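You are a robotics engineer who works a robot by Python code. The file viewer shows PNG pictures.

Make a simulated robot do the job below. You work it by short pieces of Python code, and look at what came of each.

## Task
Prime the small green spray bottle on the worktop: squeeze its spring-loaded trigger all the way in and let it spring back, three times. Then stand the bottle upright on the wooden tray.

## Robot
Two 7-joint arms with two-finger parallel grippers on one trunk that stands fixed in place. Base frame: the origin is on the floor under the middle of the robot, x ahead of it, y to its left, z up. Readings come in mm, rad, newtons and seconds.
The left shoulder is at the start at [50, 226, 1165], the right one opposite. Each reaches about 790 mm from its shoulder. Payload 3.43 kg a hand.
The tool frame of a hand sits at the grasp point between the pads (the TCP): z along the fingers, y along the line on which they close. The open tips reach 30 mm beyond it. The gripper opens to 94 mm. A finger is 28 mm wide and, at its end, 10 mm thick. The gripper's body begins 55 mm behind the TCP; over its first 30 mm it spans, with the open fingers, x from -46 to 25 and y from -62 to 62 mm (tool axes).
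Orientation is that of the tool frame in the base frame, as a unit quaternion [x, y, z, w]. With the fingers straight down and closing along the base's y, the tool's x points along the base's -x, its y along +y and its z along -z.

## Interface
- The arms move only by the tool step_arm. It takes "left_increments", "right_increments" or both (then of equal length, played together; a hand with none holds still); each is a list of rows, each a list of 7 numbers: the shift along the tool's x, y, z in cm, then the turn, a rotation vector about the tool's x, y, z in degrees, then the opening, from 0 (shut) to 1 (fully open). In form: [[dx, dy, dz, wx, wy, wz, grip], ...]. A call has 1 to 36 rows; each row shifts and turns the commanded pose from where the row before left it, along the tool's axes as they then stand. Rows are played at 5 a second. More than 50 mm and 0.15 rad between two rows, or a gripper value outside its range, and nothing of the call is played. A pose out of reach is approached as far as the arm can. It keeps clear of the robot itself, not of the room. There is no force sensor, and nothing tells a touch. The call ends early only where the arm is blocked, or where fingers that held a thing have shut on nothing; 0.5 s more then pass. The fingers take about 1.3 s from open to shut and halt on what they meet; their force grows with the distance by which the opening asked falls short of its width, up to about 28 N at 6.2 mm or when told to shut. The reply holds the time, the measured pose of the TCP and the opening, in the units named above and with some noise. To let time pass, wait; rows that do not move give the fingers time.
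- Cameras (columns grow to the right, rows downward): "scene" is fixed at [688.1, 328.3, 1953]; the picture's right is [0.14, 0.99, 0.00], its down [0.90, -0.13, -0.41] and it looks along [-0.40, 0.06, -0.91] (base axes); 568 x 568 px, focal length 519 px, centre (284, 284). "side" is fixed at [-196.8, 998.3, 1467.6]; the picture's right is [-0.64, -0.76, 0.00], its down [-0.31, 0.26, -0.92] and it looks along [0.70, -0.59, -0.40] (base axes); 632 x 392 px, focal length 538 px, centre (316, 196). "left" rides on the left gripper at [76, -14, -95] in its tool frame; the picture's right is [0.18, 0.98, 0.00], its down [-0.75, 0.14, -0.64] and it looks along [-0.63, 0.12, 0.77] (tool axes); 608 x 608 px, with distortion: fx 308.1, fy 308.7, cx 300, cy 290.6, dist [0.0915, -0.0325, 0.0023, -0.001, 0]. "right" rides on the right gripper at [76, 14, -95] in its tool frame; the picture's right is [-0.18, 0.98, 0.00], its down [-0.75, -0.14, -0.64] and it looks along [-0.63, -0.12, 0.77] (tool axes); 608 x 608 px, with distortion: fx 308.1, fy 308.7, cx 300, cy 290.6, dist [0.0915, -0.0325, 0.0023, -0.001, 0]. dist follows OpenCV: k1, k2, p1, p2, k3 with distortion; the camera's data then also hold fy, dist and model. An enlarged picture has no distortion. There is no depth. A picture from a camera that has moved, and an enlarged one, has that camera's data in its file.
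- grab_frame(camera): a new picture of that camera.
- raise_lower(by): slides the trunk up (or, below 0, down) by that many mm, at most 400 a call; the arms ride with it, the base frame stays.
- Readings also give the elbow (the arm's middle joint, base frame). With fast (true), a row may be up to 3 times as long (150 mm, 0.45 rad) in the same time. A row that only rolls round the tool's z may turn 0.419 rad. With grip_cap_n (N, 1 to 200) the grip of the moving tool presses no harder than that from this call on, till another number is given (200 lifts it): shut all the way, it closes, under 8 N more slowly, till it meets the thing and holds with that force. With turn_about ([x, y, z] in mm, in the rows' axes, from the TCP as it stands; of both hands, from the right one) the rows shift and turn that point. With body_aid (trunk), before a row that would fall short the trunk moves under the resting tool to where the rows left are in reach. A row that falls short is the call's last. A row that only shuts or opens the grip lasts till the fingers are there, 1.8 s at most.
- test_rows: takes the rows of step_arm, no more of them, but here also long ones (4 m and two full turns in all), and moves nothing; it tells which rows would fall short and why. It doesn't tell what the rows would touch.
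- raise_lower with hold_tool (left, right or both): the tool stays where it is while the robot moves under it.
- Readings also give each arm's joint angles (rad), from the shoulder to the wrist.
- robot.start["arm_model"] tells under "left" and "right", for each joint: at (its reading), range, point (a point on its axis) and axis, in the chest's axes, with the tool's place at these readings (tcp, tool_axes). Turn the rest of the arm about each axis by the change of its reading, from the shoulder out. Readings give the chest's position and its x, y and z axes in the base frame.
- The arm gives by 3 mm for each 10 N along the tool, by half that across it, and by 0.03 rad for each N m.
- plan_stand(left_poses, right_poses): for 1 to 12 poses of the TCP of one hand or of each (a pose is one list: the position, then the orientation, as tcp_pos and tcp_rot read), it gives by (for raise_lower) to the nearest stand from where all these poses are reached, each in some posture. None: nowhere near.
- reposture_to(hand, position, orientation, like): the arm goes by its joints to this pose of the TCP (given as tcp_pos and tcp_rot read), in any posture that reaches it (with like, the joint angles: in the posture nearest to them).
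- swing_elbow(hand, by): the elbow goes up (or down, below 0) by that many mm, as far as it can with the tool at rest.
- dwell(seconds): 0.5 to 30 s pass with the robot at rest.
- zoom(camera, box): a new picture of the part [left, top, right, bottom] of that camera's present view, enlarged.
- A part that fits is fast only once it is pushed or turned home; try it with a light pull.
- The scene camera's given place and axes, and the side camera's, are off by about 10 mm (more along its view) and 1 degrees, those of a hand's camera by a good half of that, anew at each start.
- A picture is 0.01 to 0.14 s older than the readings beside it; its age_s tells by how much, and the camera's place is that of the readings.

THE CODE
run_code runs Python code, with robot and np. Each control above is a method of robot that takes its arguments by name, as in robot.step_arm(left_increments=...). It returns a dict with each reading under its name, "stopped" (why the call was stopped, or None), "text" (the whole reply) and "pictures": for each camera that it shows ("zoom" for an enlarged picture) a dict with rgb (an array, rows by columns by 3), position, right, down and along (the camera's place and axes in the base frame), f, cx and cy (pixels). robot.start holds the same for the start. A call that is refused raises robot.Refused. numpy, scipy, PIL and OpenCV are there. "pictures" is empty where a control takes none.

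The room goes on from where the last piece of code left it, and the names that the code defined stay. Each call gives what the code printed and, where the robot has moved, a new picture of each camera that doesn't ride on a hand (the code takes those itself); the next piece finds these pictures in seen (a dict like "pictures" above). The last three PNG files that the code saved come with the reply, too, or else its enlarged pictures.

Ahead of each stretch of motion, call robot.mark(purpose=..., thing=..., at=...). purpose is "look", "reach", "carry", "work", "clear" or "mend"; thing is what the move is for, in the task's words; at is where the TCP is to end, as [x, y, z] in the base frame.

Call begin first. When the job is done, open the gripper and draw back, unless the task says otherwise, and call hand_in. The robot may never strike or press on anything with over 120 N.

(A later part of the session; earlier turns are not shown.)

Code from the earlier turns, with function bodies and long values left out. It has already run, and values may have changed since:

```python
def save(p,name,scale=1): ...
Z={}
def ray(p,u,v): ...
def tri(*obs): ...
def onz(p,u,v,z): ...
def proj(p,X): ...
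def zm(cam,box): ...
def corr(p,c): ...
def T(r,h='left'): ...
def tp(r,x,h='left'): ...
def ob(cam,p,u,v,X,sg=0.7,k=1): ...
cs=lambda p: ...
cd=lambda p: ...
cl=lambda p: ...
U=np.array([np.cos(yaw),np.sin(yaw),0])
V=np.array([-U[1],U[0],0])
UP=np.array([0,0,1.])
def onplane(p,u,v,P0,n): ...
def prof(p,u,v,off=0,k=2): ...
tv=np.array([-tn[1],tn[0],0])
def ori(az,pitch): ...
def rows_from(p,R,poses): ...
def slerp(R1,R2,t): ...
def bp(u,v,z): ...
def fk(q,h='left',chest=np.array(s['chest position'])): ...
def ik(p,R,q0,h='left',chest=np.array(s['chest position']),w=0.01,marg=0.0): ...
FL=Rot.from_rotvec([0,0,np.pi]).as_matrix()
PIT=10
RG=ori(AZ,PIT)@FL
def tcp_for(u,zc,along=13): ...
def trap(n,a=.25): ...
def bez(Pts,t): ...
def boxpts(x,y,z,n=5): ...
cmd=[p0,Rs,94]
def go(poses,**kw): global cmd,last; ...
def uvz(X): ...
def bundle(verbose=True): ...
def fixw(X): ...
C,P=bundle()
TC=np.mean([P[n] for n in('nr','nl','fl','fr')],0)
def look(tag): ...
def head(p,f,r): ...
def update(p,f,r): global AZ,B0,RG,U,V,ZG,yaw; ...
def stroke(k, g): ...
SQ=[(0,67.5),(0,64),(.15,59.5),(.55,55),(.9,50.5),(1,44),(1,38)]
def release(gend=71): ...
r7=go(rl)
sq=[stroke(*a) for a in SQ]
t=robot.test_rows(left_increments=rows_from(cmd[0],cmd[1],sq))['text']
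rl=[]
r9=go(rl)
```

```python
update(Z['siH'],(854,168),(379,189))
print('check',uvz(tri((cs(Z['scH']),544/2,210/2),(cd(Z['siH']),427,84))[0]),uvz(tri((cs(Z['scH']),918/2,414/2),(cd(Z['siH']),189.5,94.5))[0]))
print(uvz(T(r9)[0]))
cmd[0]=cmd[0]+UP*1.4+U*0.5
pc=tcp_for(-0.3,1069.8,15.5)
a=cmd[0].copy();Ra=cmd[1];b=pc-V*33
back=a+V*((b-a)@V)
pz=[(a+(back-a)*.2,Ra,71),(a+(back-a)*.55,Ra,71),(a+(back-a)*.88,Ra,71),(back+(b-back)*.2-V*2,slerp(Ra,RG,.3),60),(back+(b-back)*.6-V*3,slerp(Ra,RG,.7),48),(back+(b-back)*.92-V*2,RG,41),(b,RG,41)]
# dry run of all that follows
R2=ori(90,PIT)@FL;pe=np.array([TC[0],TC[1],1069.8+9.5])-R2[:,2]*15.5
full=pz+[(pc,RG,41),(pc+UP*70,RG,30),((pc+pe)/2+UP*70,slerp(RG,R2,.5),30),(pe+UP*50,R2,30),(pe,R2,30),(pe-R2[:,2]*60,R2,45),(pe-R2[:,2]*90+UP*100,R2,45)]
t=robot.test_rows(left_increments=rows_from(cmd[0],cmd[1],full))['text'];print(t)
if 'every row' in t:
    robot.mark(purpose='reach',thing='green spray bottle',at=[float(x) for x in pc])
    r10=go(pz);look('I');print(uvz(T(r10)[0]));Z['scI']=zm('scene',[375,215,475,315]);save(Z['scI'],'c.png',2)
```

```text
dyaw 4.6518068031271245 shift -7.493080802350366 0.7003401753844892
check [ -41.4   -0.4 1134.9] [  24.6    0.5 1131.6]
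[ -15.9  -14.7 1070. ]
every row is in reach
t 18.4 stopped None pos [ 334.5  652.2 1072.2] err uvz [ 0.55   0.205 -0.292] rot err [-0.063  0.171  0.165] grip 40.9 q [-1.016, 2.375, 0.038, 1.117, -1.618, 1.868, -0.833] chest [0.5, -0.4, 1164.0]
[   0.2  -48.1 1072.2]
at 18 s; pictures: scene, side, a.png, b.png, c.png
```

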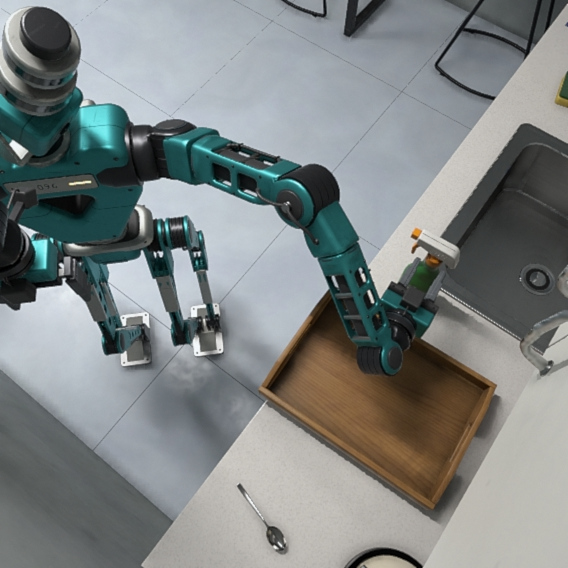

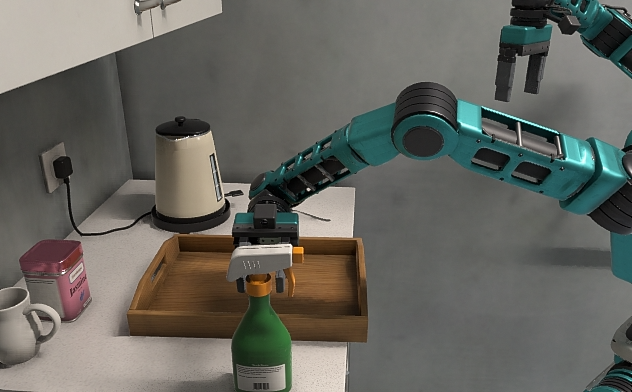

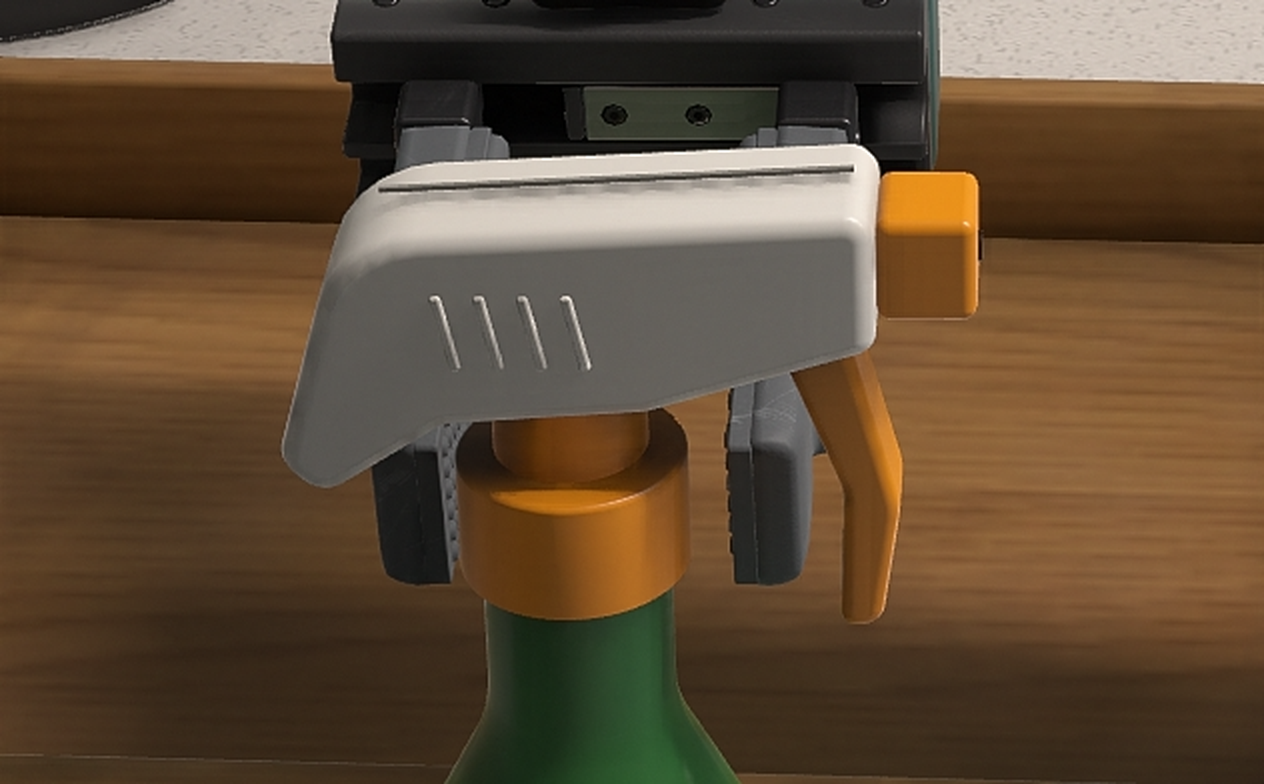

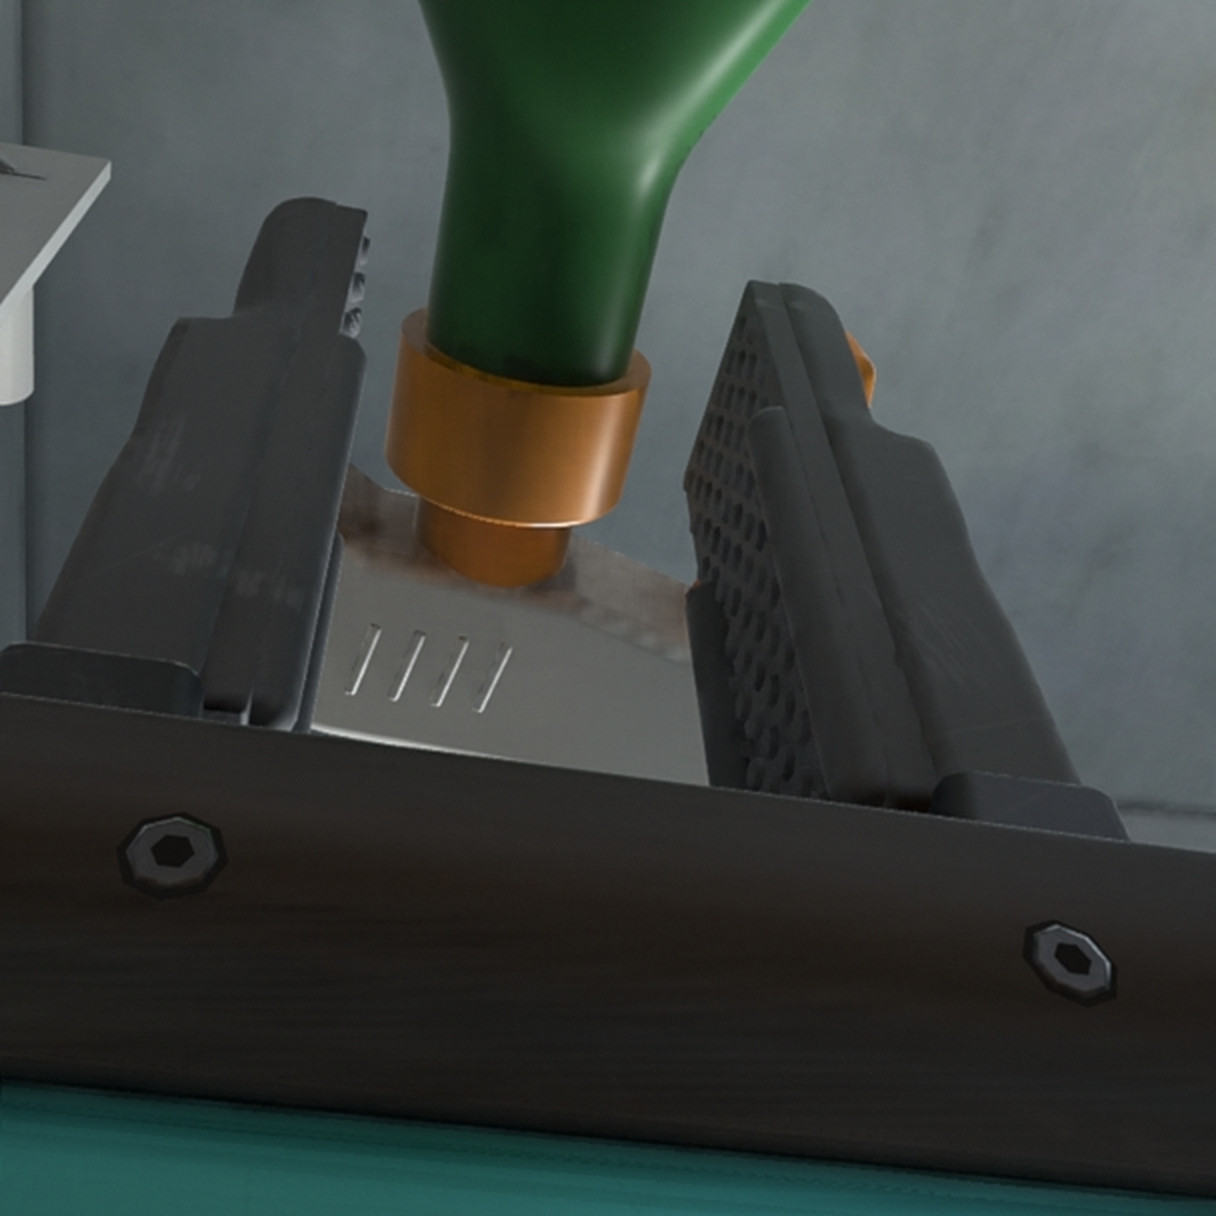

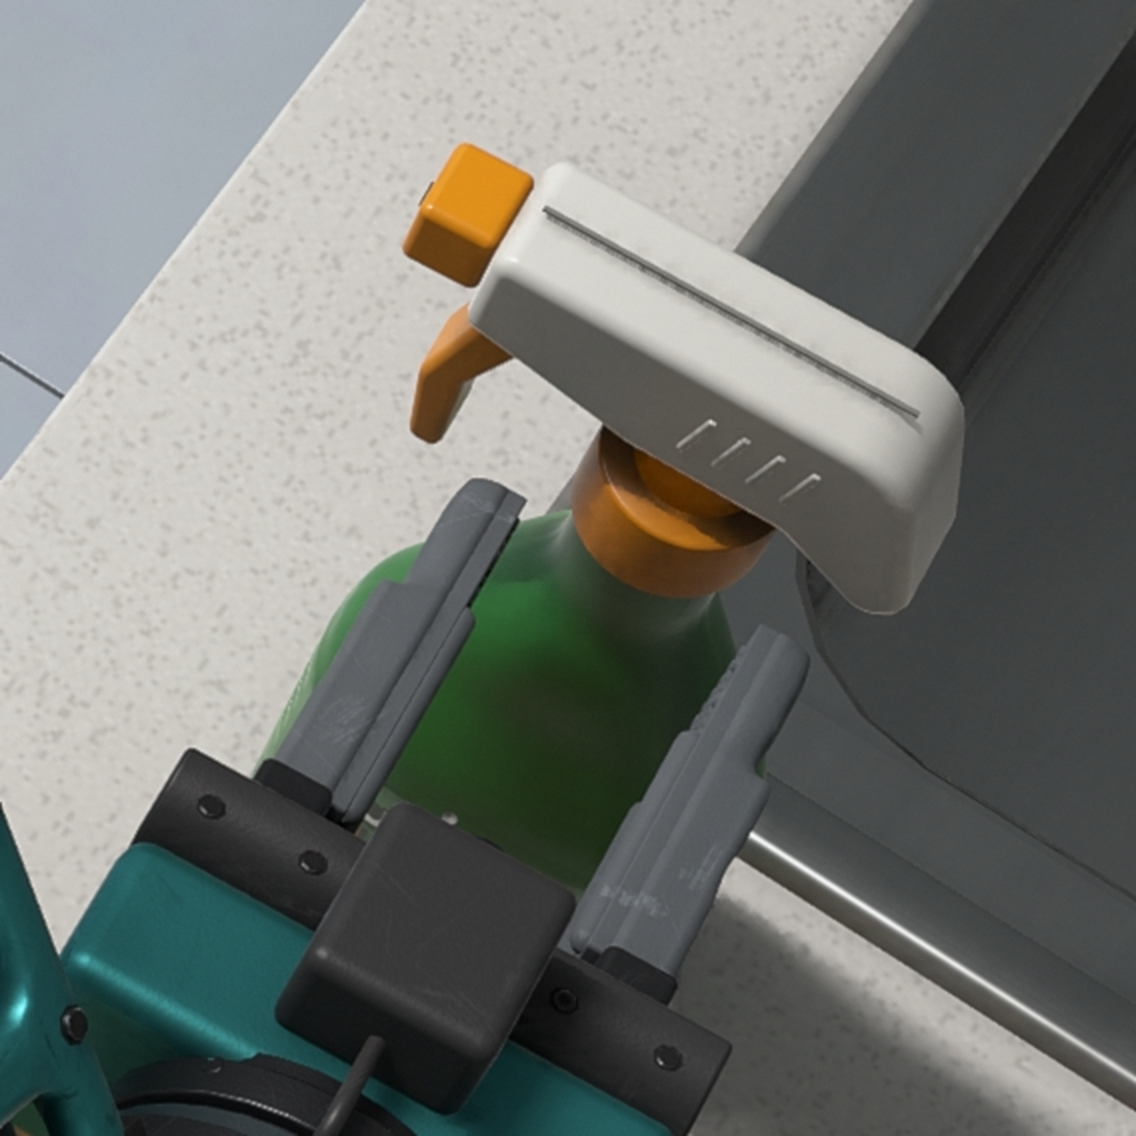

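```python
print('tips',prof(cd(Z['siI']),735,583,-21),prof(cd(Z['siI']),450,583,-21))
a=cmd[0].copy()
pz=[(a+(pc-a)*t,RG,41) for t in trap(5,.3)]+[(pc,RG,34),(pc,RG,20)]
r11=go(pz);look('J');print(uvz(T(r11)[0]));Z['scJ']=zm('scene',[375,215,475,315]);save(Z['scJ'],'c.png',2)
```

```text
tips (np.float64(-20.9), np.float64(1052.4)) (np.float64(21.9), np.float64(1052.2))
t 20.5 stopped None pos [ 309.3  671.7 1073.3] err uvz [-0.8   -0.96   0.808] rot err [-0.055 -0.036  0.069] grip 32.4 q [-0.951, 2.32, -0.024, 1.162, -1.662, 1.829, -0.827] chest [0.6, -0.5, 1164.0]
[  -1.1  -16.2 1073.3]
at 21 s; pictures: scene, side, a.png, b.png, c.png
```

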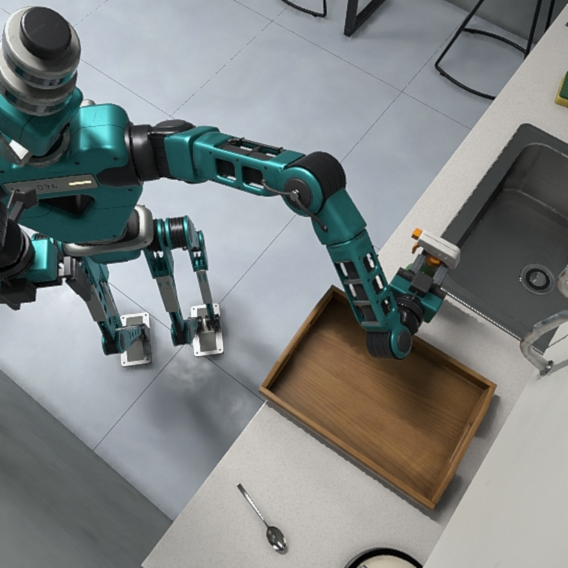

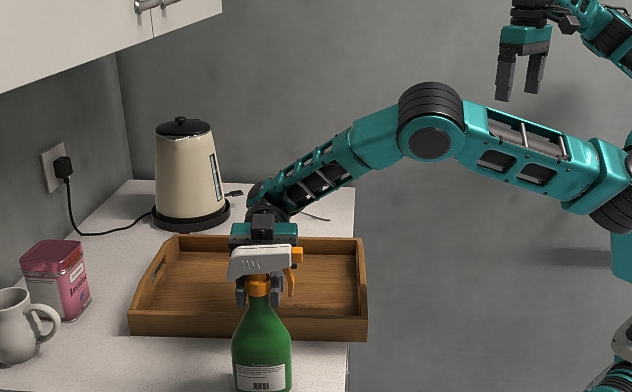

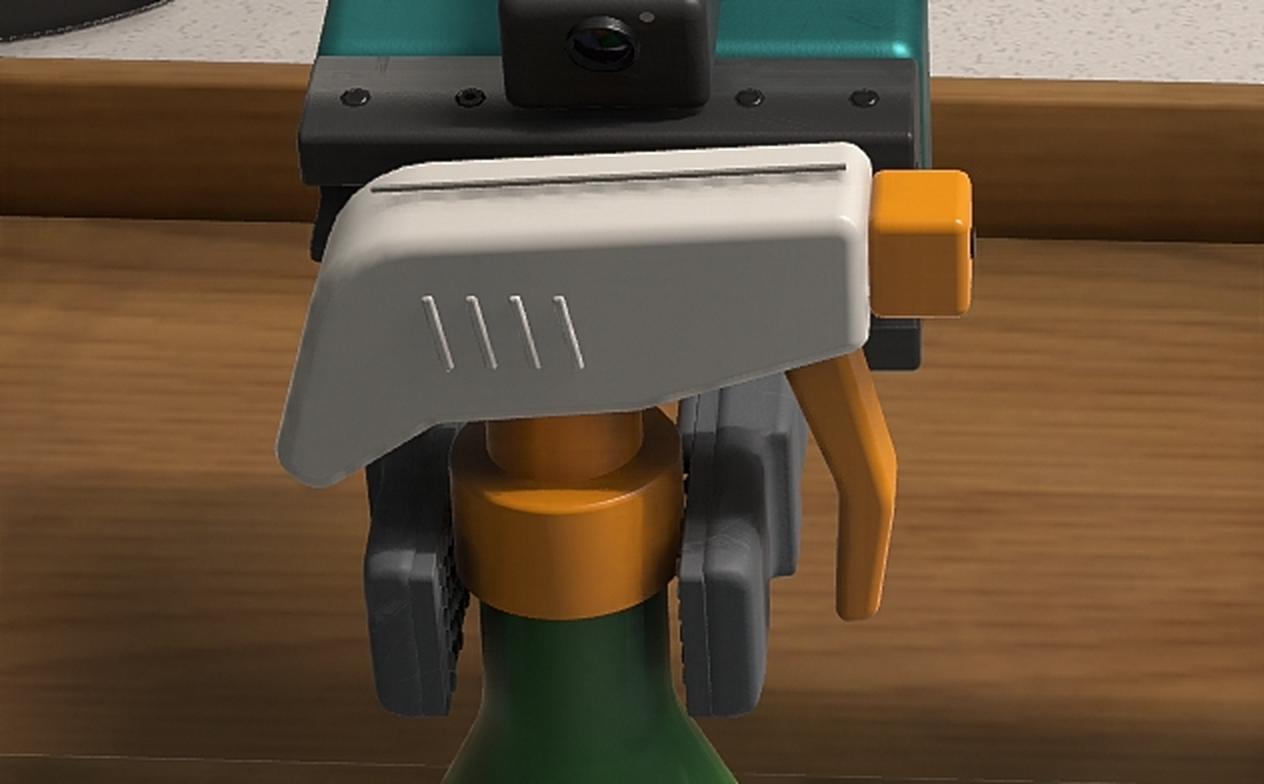

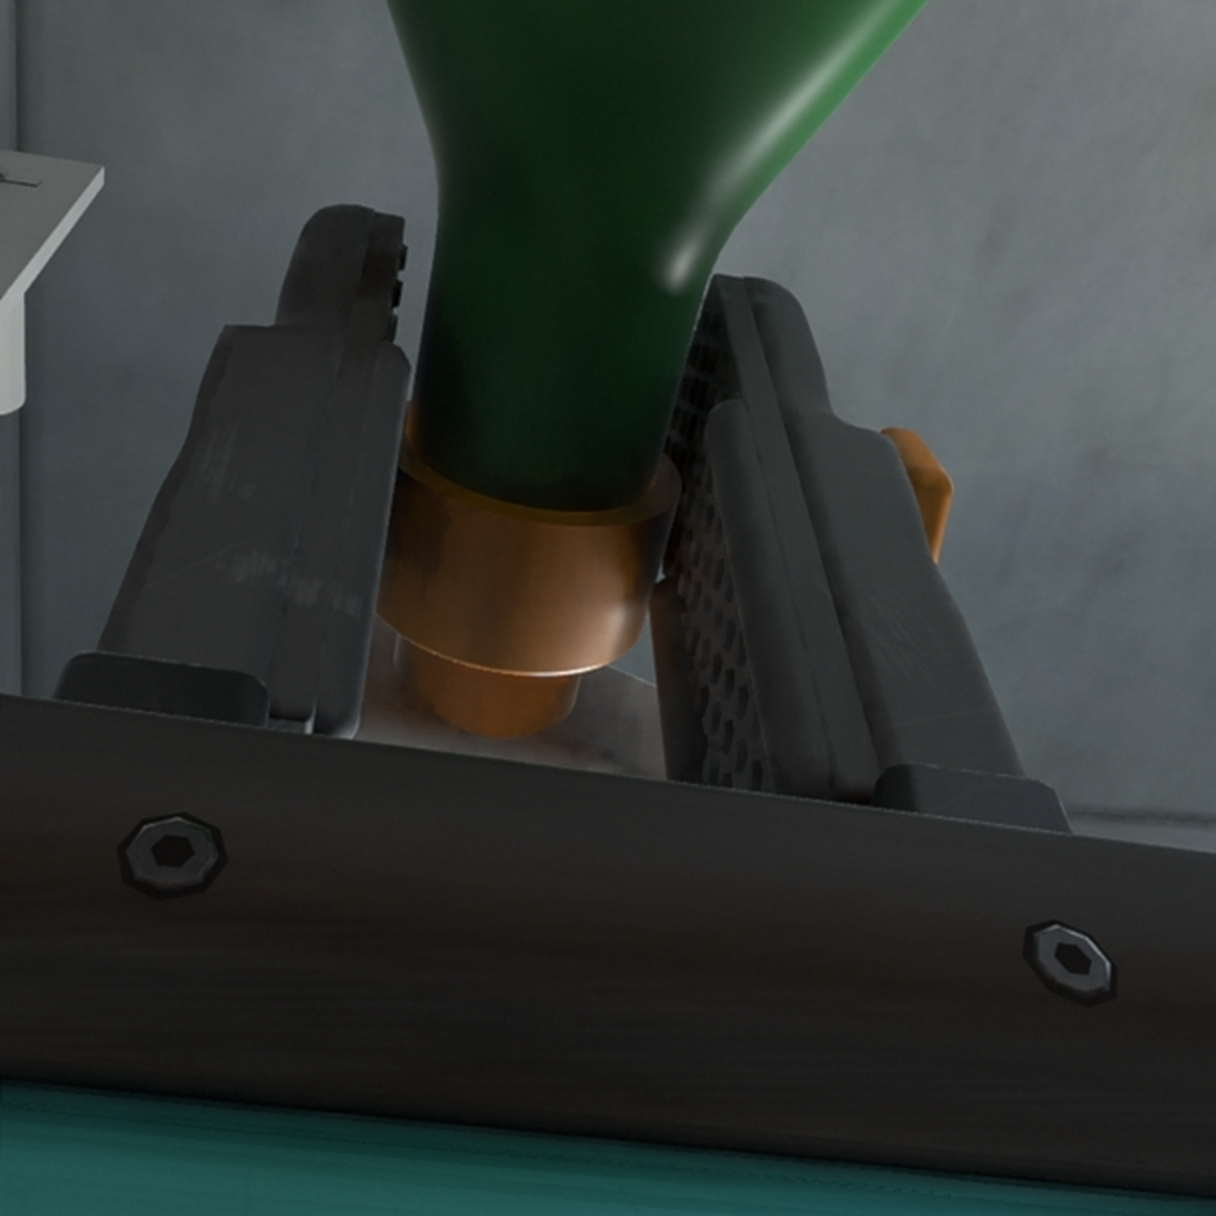

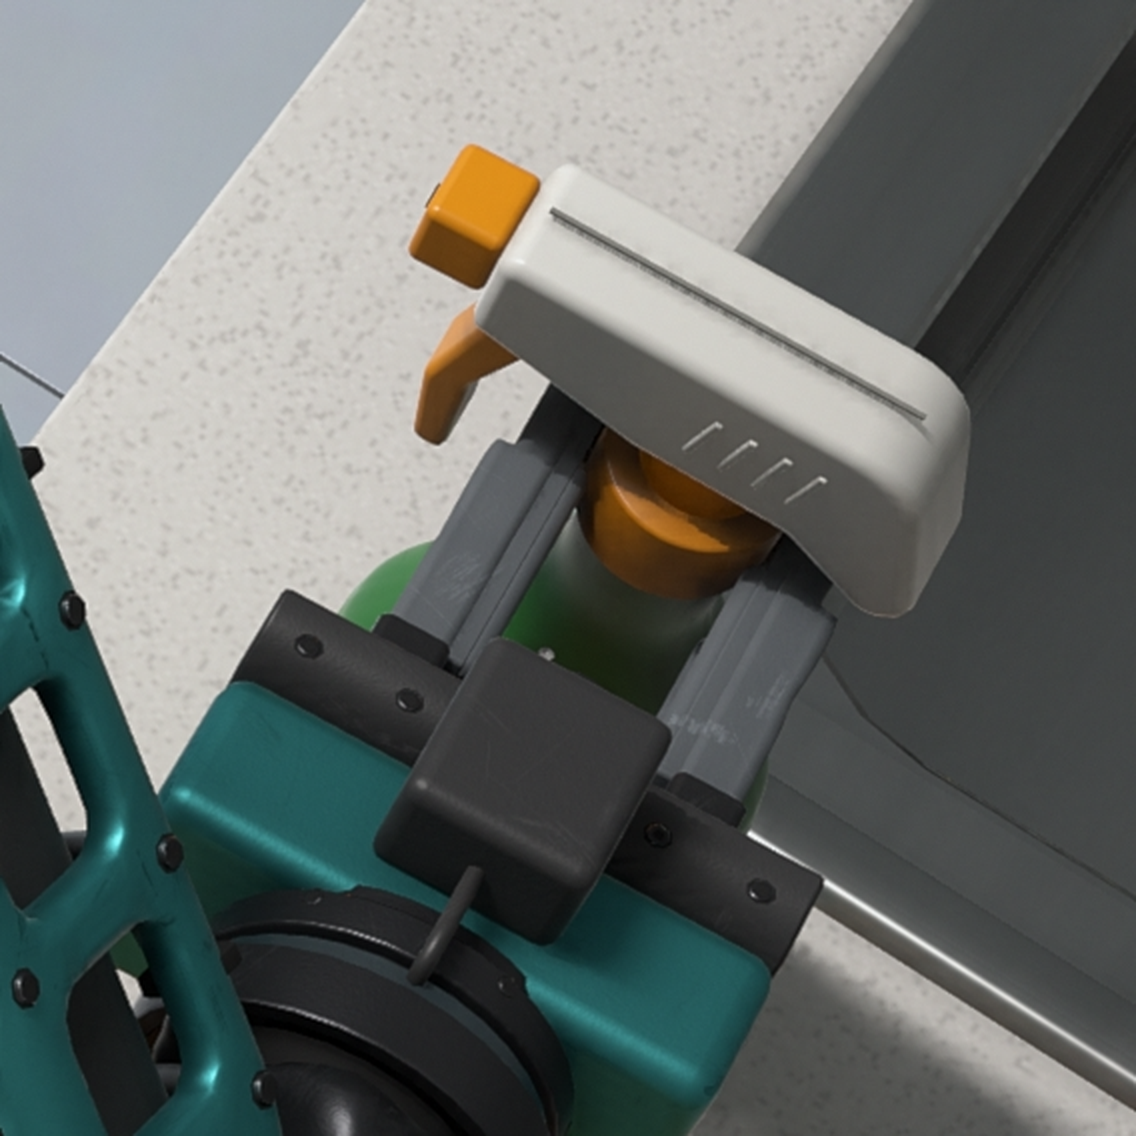

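```python
R2=ori(88,PIT)@FL
tgt=np.array([TC[0]-12,TC[1],1069.8+9.5]);pe=tgt-R2[:,2]*15.5
ts=trap(20,.25)
sm=lambda t:np.clip(t,0,1)**2*(3-2*np.clip(t,0,1))
pz=[(bez([pc,pc+UP*95,pc+UP*110+(pe-pc)*.25,pe+UP*95,pe+UP*10],t),slerp(RG,R2,sm((t-.12)/.8)),20) for t in ts]
for p,R,g in pz:
    ax=p+R[:,2]*15.5;print(round(float((ax-P['nr'])@tv)),round(908.3+p[2]-pc[2]),end=' | ')
rw=rows_from(cmd[0],cmd[1],pz);print(np.max([np.linalg.norm(r[:3]) for r in rw]),np.radians(np.max([np.linalg.norm(r[3:6]) for r in rw])))
H2=R2[:,2]*[1,1,0];H2/=np.linalg.norm(H2)
t=robot.test_rows(left_increments=rows_from(cmd[0],cmd[1],pz+[(pe,R2,20),(pe-H2*45,R2,41),(pe-H2*120+[-30,0,60],R2,94)]))['text'];print(t)
clear=min(908.3+p[2]-pc[2]-953 for p,R,g in pz if -55<(p+R[:,2]*15.5-P['nr'])@tv<45);print('rim clearance',clear)
if 'every row' in t and clear>15:
    robot.mark(purpose='carry',thing='green spray bottle',at=[float(x) for x in pe])
    r12=go(pz)
    Z['siK']=zm('side',[150,175,350,325]);save(Z['siK'],'a.png',2)
    Z['lK']=zm('left',[170,150,470,450]);save(Z['lK'],'b.png',2)
    Z['scK']=zm('scene',[320,330,450,460]);save(Z['scK'],'c.png',2)
```

```text
103 911 | 103 918 | 102 929 | 99 944 | 93 960 | 83 974 | 70 985 | 53 993 | 33 999 | 12 1002 | -12 1001 | -36 999 | -60 993 | -82 984 | -101 972 | -115 959 | -121 947 | -124 937 | -125 930 | -125 928 | 2.378287505812838 0.11270824490970968
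every row is in reach
rim clearance 45.59713055555562
t 25.5 stopped None pos [ 486.6  537.2 1091.8] err uvz [-0.42  -0.322 -0.192] rot err [-0.092  0.148 -0.128] grip 32.6 q [-0.913, 2.44, 0.353, 1.576, -2.183, 1.705, -0.864] chest [0.3, 0.7, 1165.8]
at 26 s; pictures: scene, side, a.png, b.png, c.png
```

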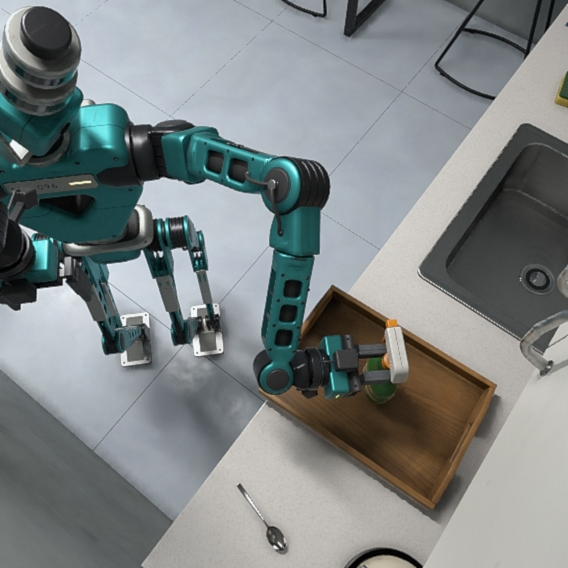

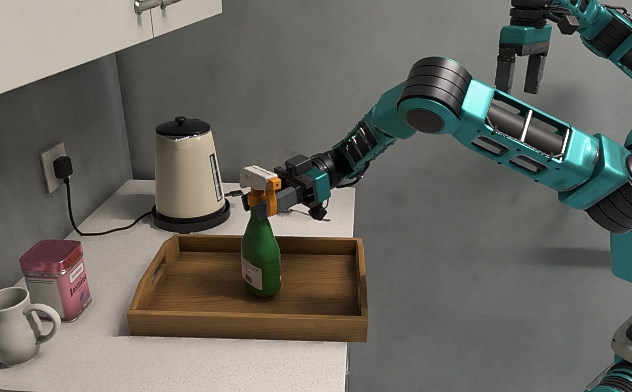

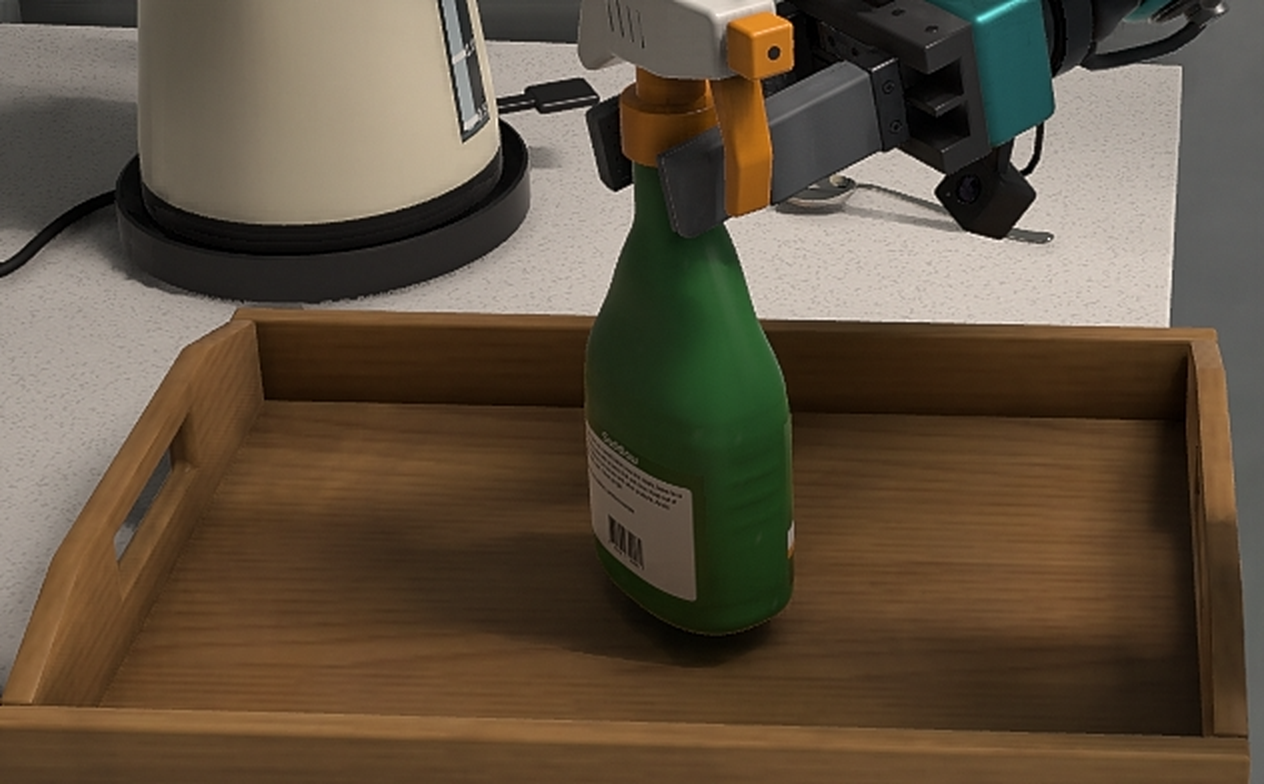

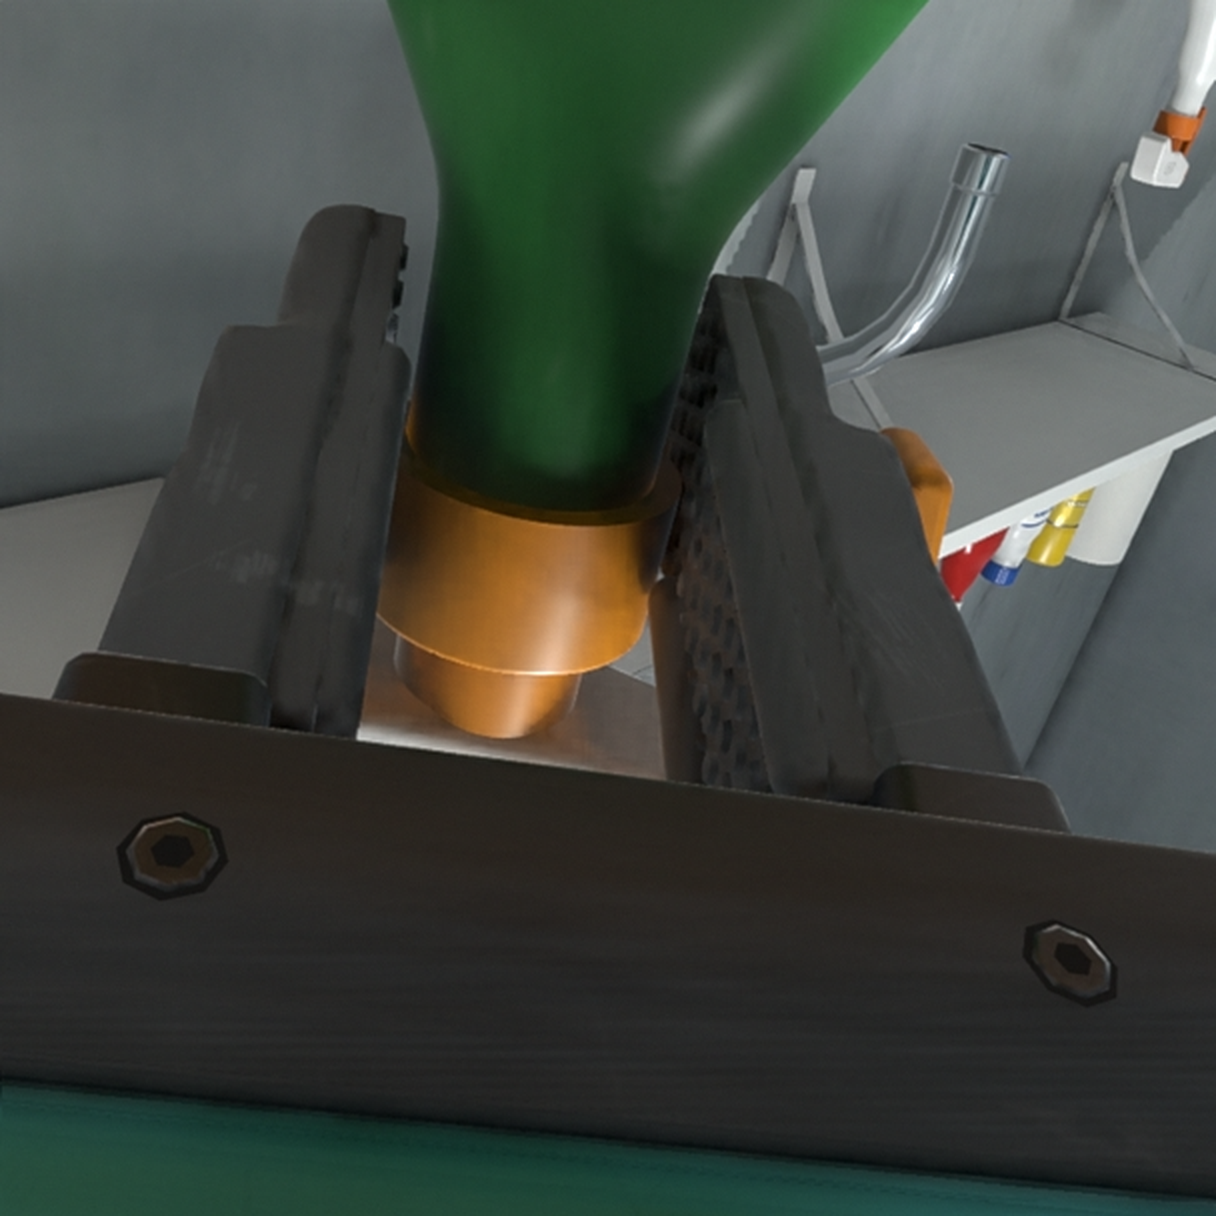

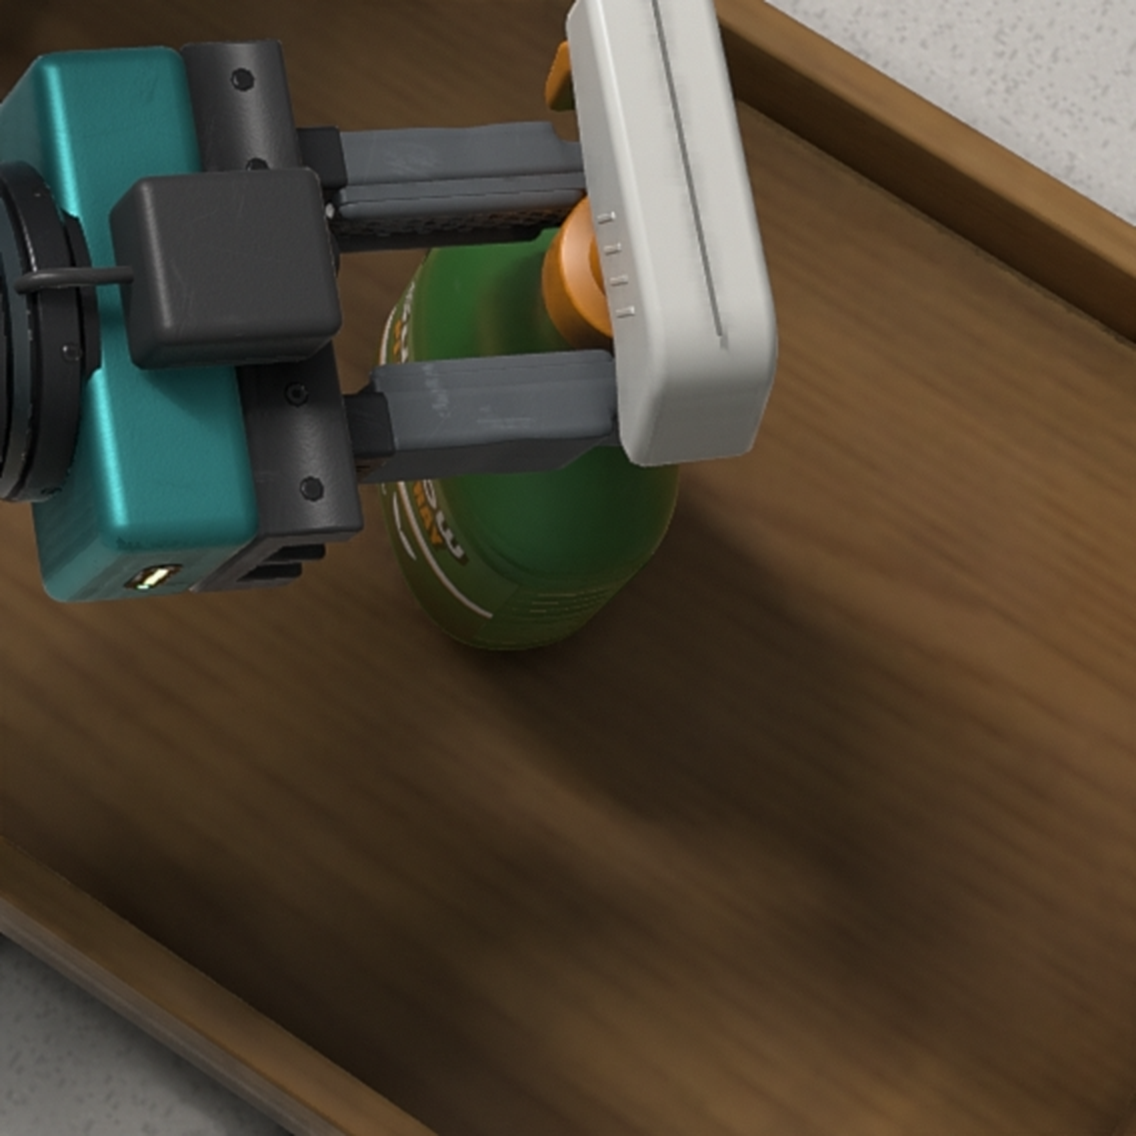

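```python
r13=go([(pe+UP*d,R2,20) for d in (6.5,3,1,0)])
Z['siL']=zm('side',[150,175,350,325]);save(Z['siL'],'a.png',2)
Z['lL']=zm('left',[170,150,470,450]);save(Z['lL'],'b.png',2)
Z['sbL']=zm('side',[215,255,315,317]);save(Z['sbL'],'c.png',2)
```

```text
t 26.6 stopped None pos [ 487.6  538.  1082.6] err uvz [ 0.836 -0.57   0.608] rot err [-0.092  0.148 -0.128] grip 32.6 q [-0.939, 2.445, 0.354, 1.569, -2.182, 1.7, -0.843] chest [0.3, 0.7, 1165.8]
at 27 s; pictures: scene, side, a.png, b.png, c.png
```

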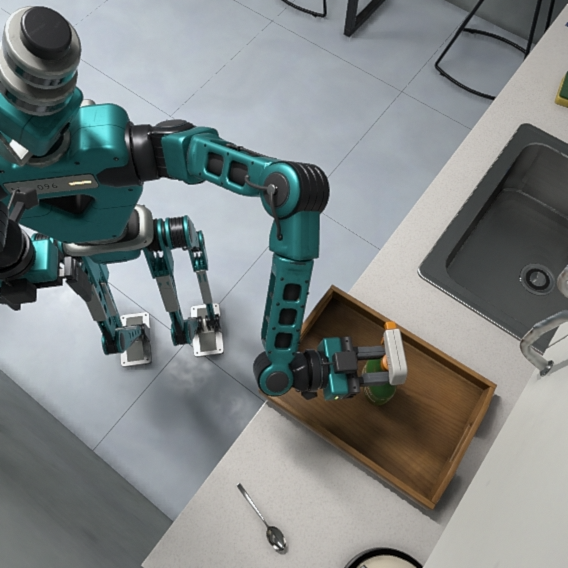

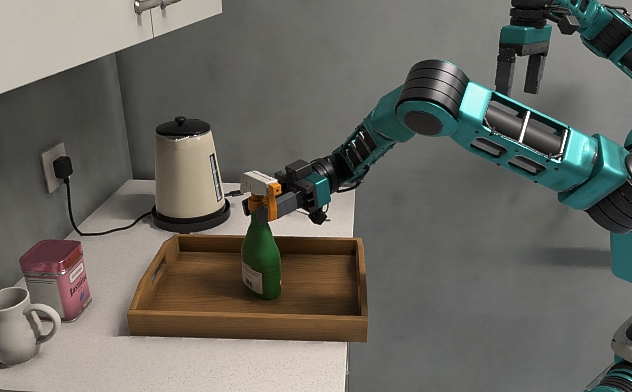

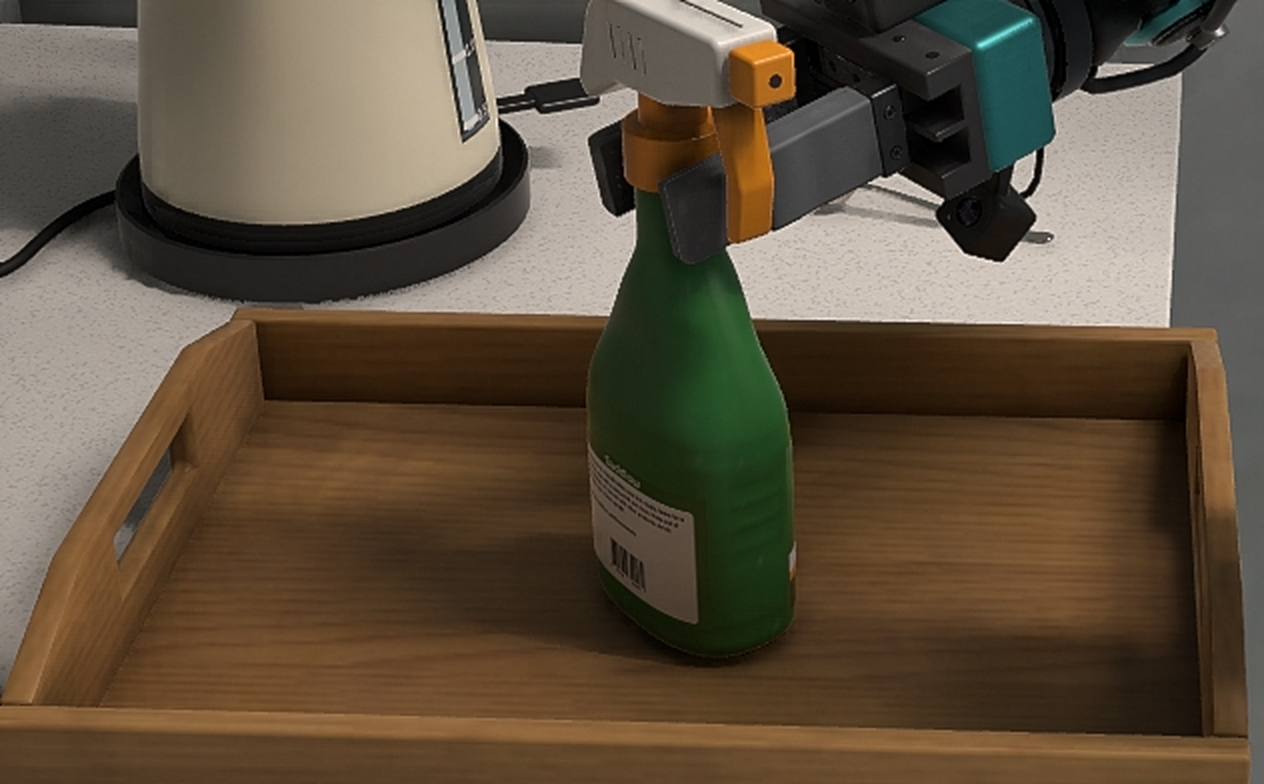

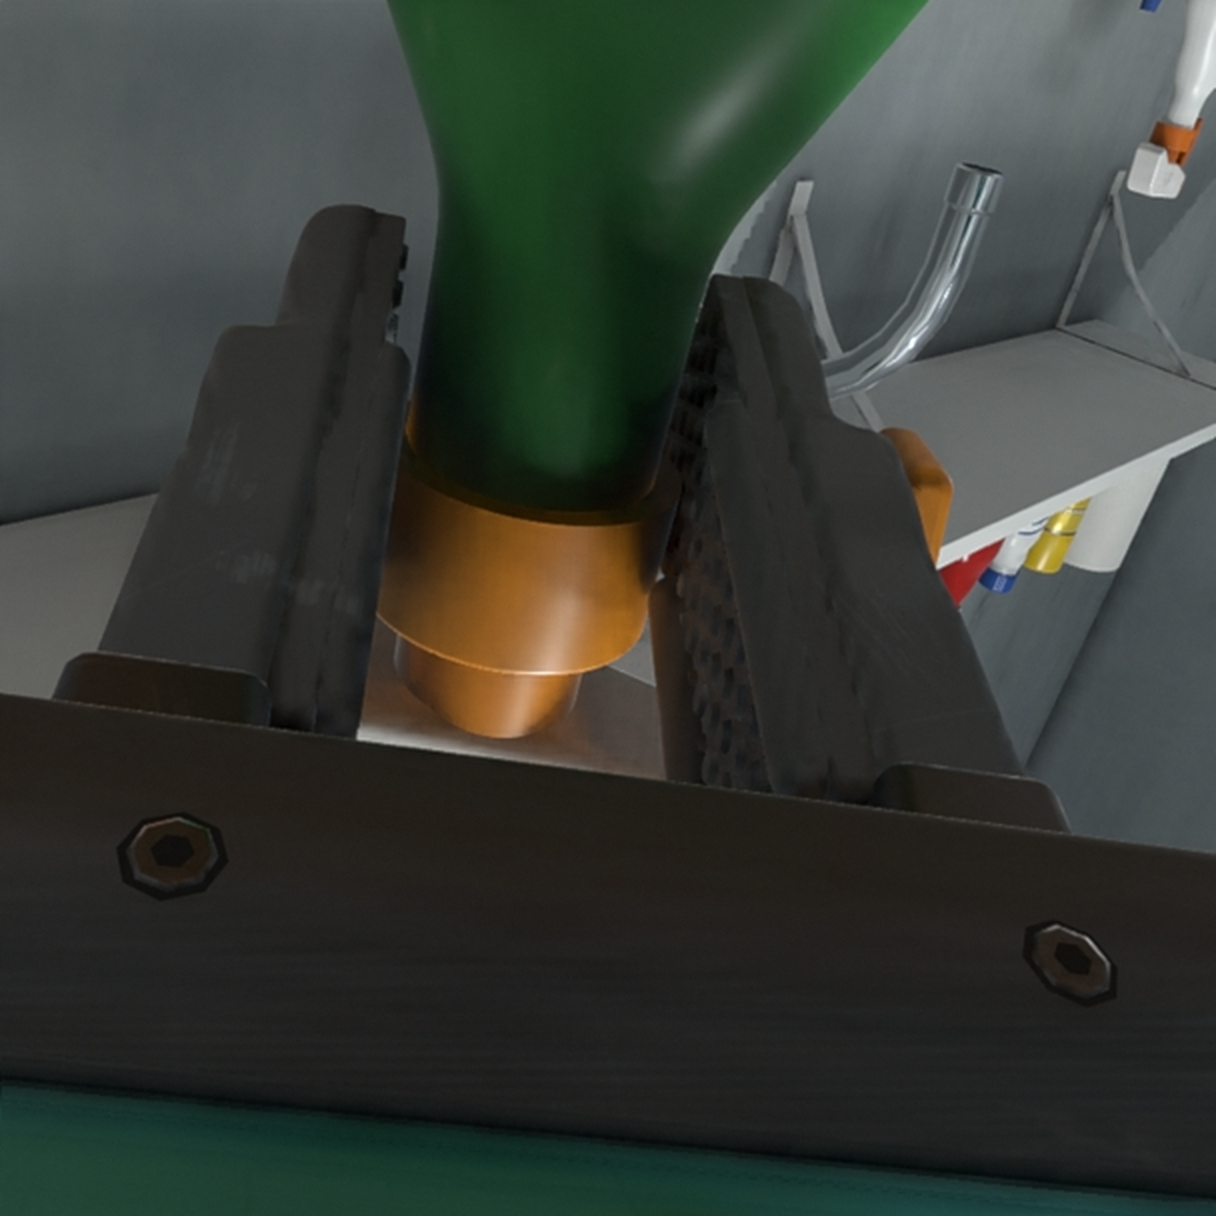

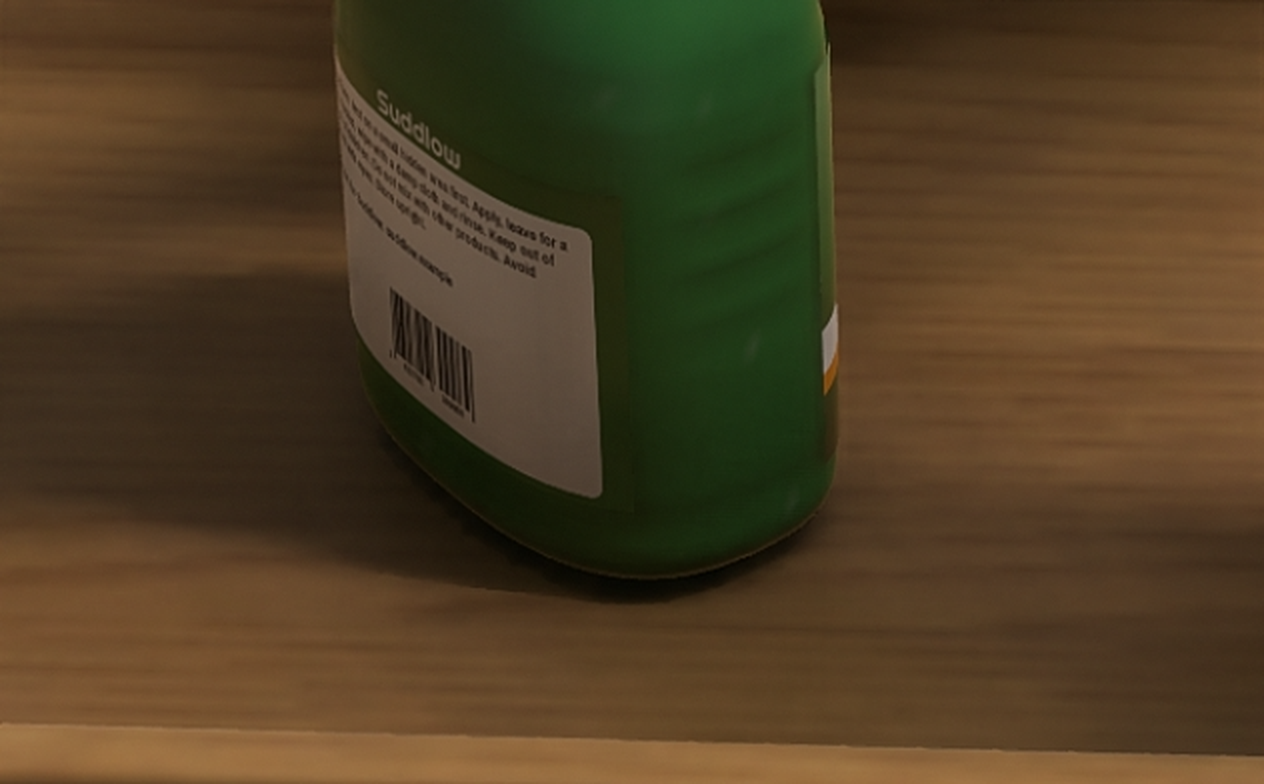

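```python
pf=pe-UP*1.8
robot.mark(purpose='carry',thing='green spray bottle',at=[float(x) for x in pf])
r14=go([(pe-UP*1.0,R2,20),(pf,R2,28),(pf,R2,35),(pf,R2,41)])
Z['siM']=zm('side',[150,160,350,325]);save(Z['siM'],'a.png',2)
Z['lM']=zm('left',[170,150,470,450]);save(Z['lM'],'b.png',2)
Z['scM']=zm('scene',[320,305,450,435]);save(Z['scM'],'c.png',2)
```

```text
t 28.5 stopped None pos [ 486.7  537.8 1080.2] err uvz [ 0.103 -0.012  0.008] rot err [-0.122 -0.188  0.22 ] grip 40.5 q [-0.946, 2.447, 0.349, 1.571, -2.19, 1.696, -0.84] chest [-0.1, 0.3, 1165.8]
at 29 s; pictures: scene, side, a.png, b.png, c.png
```

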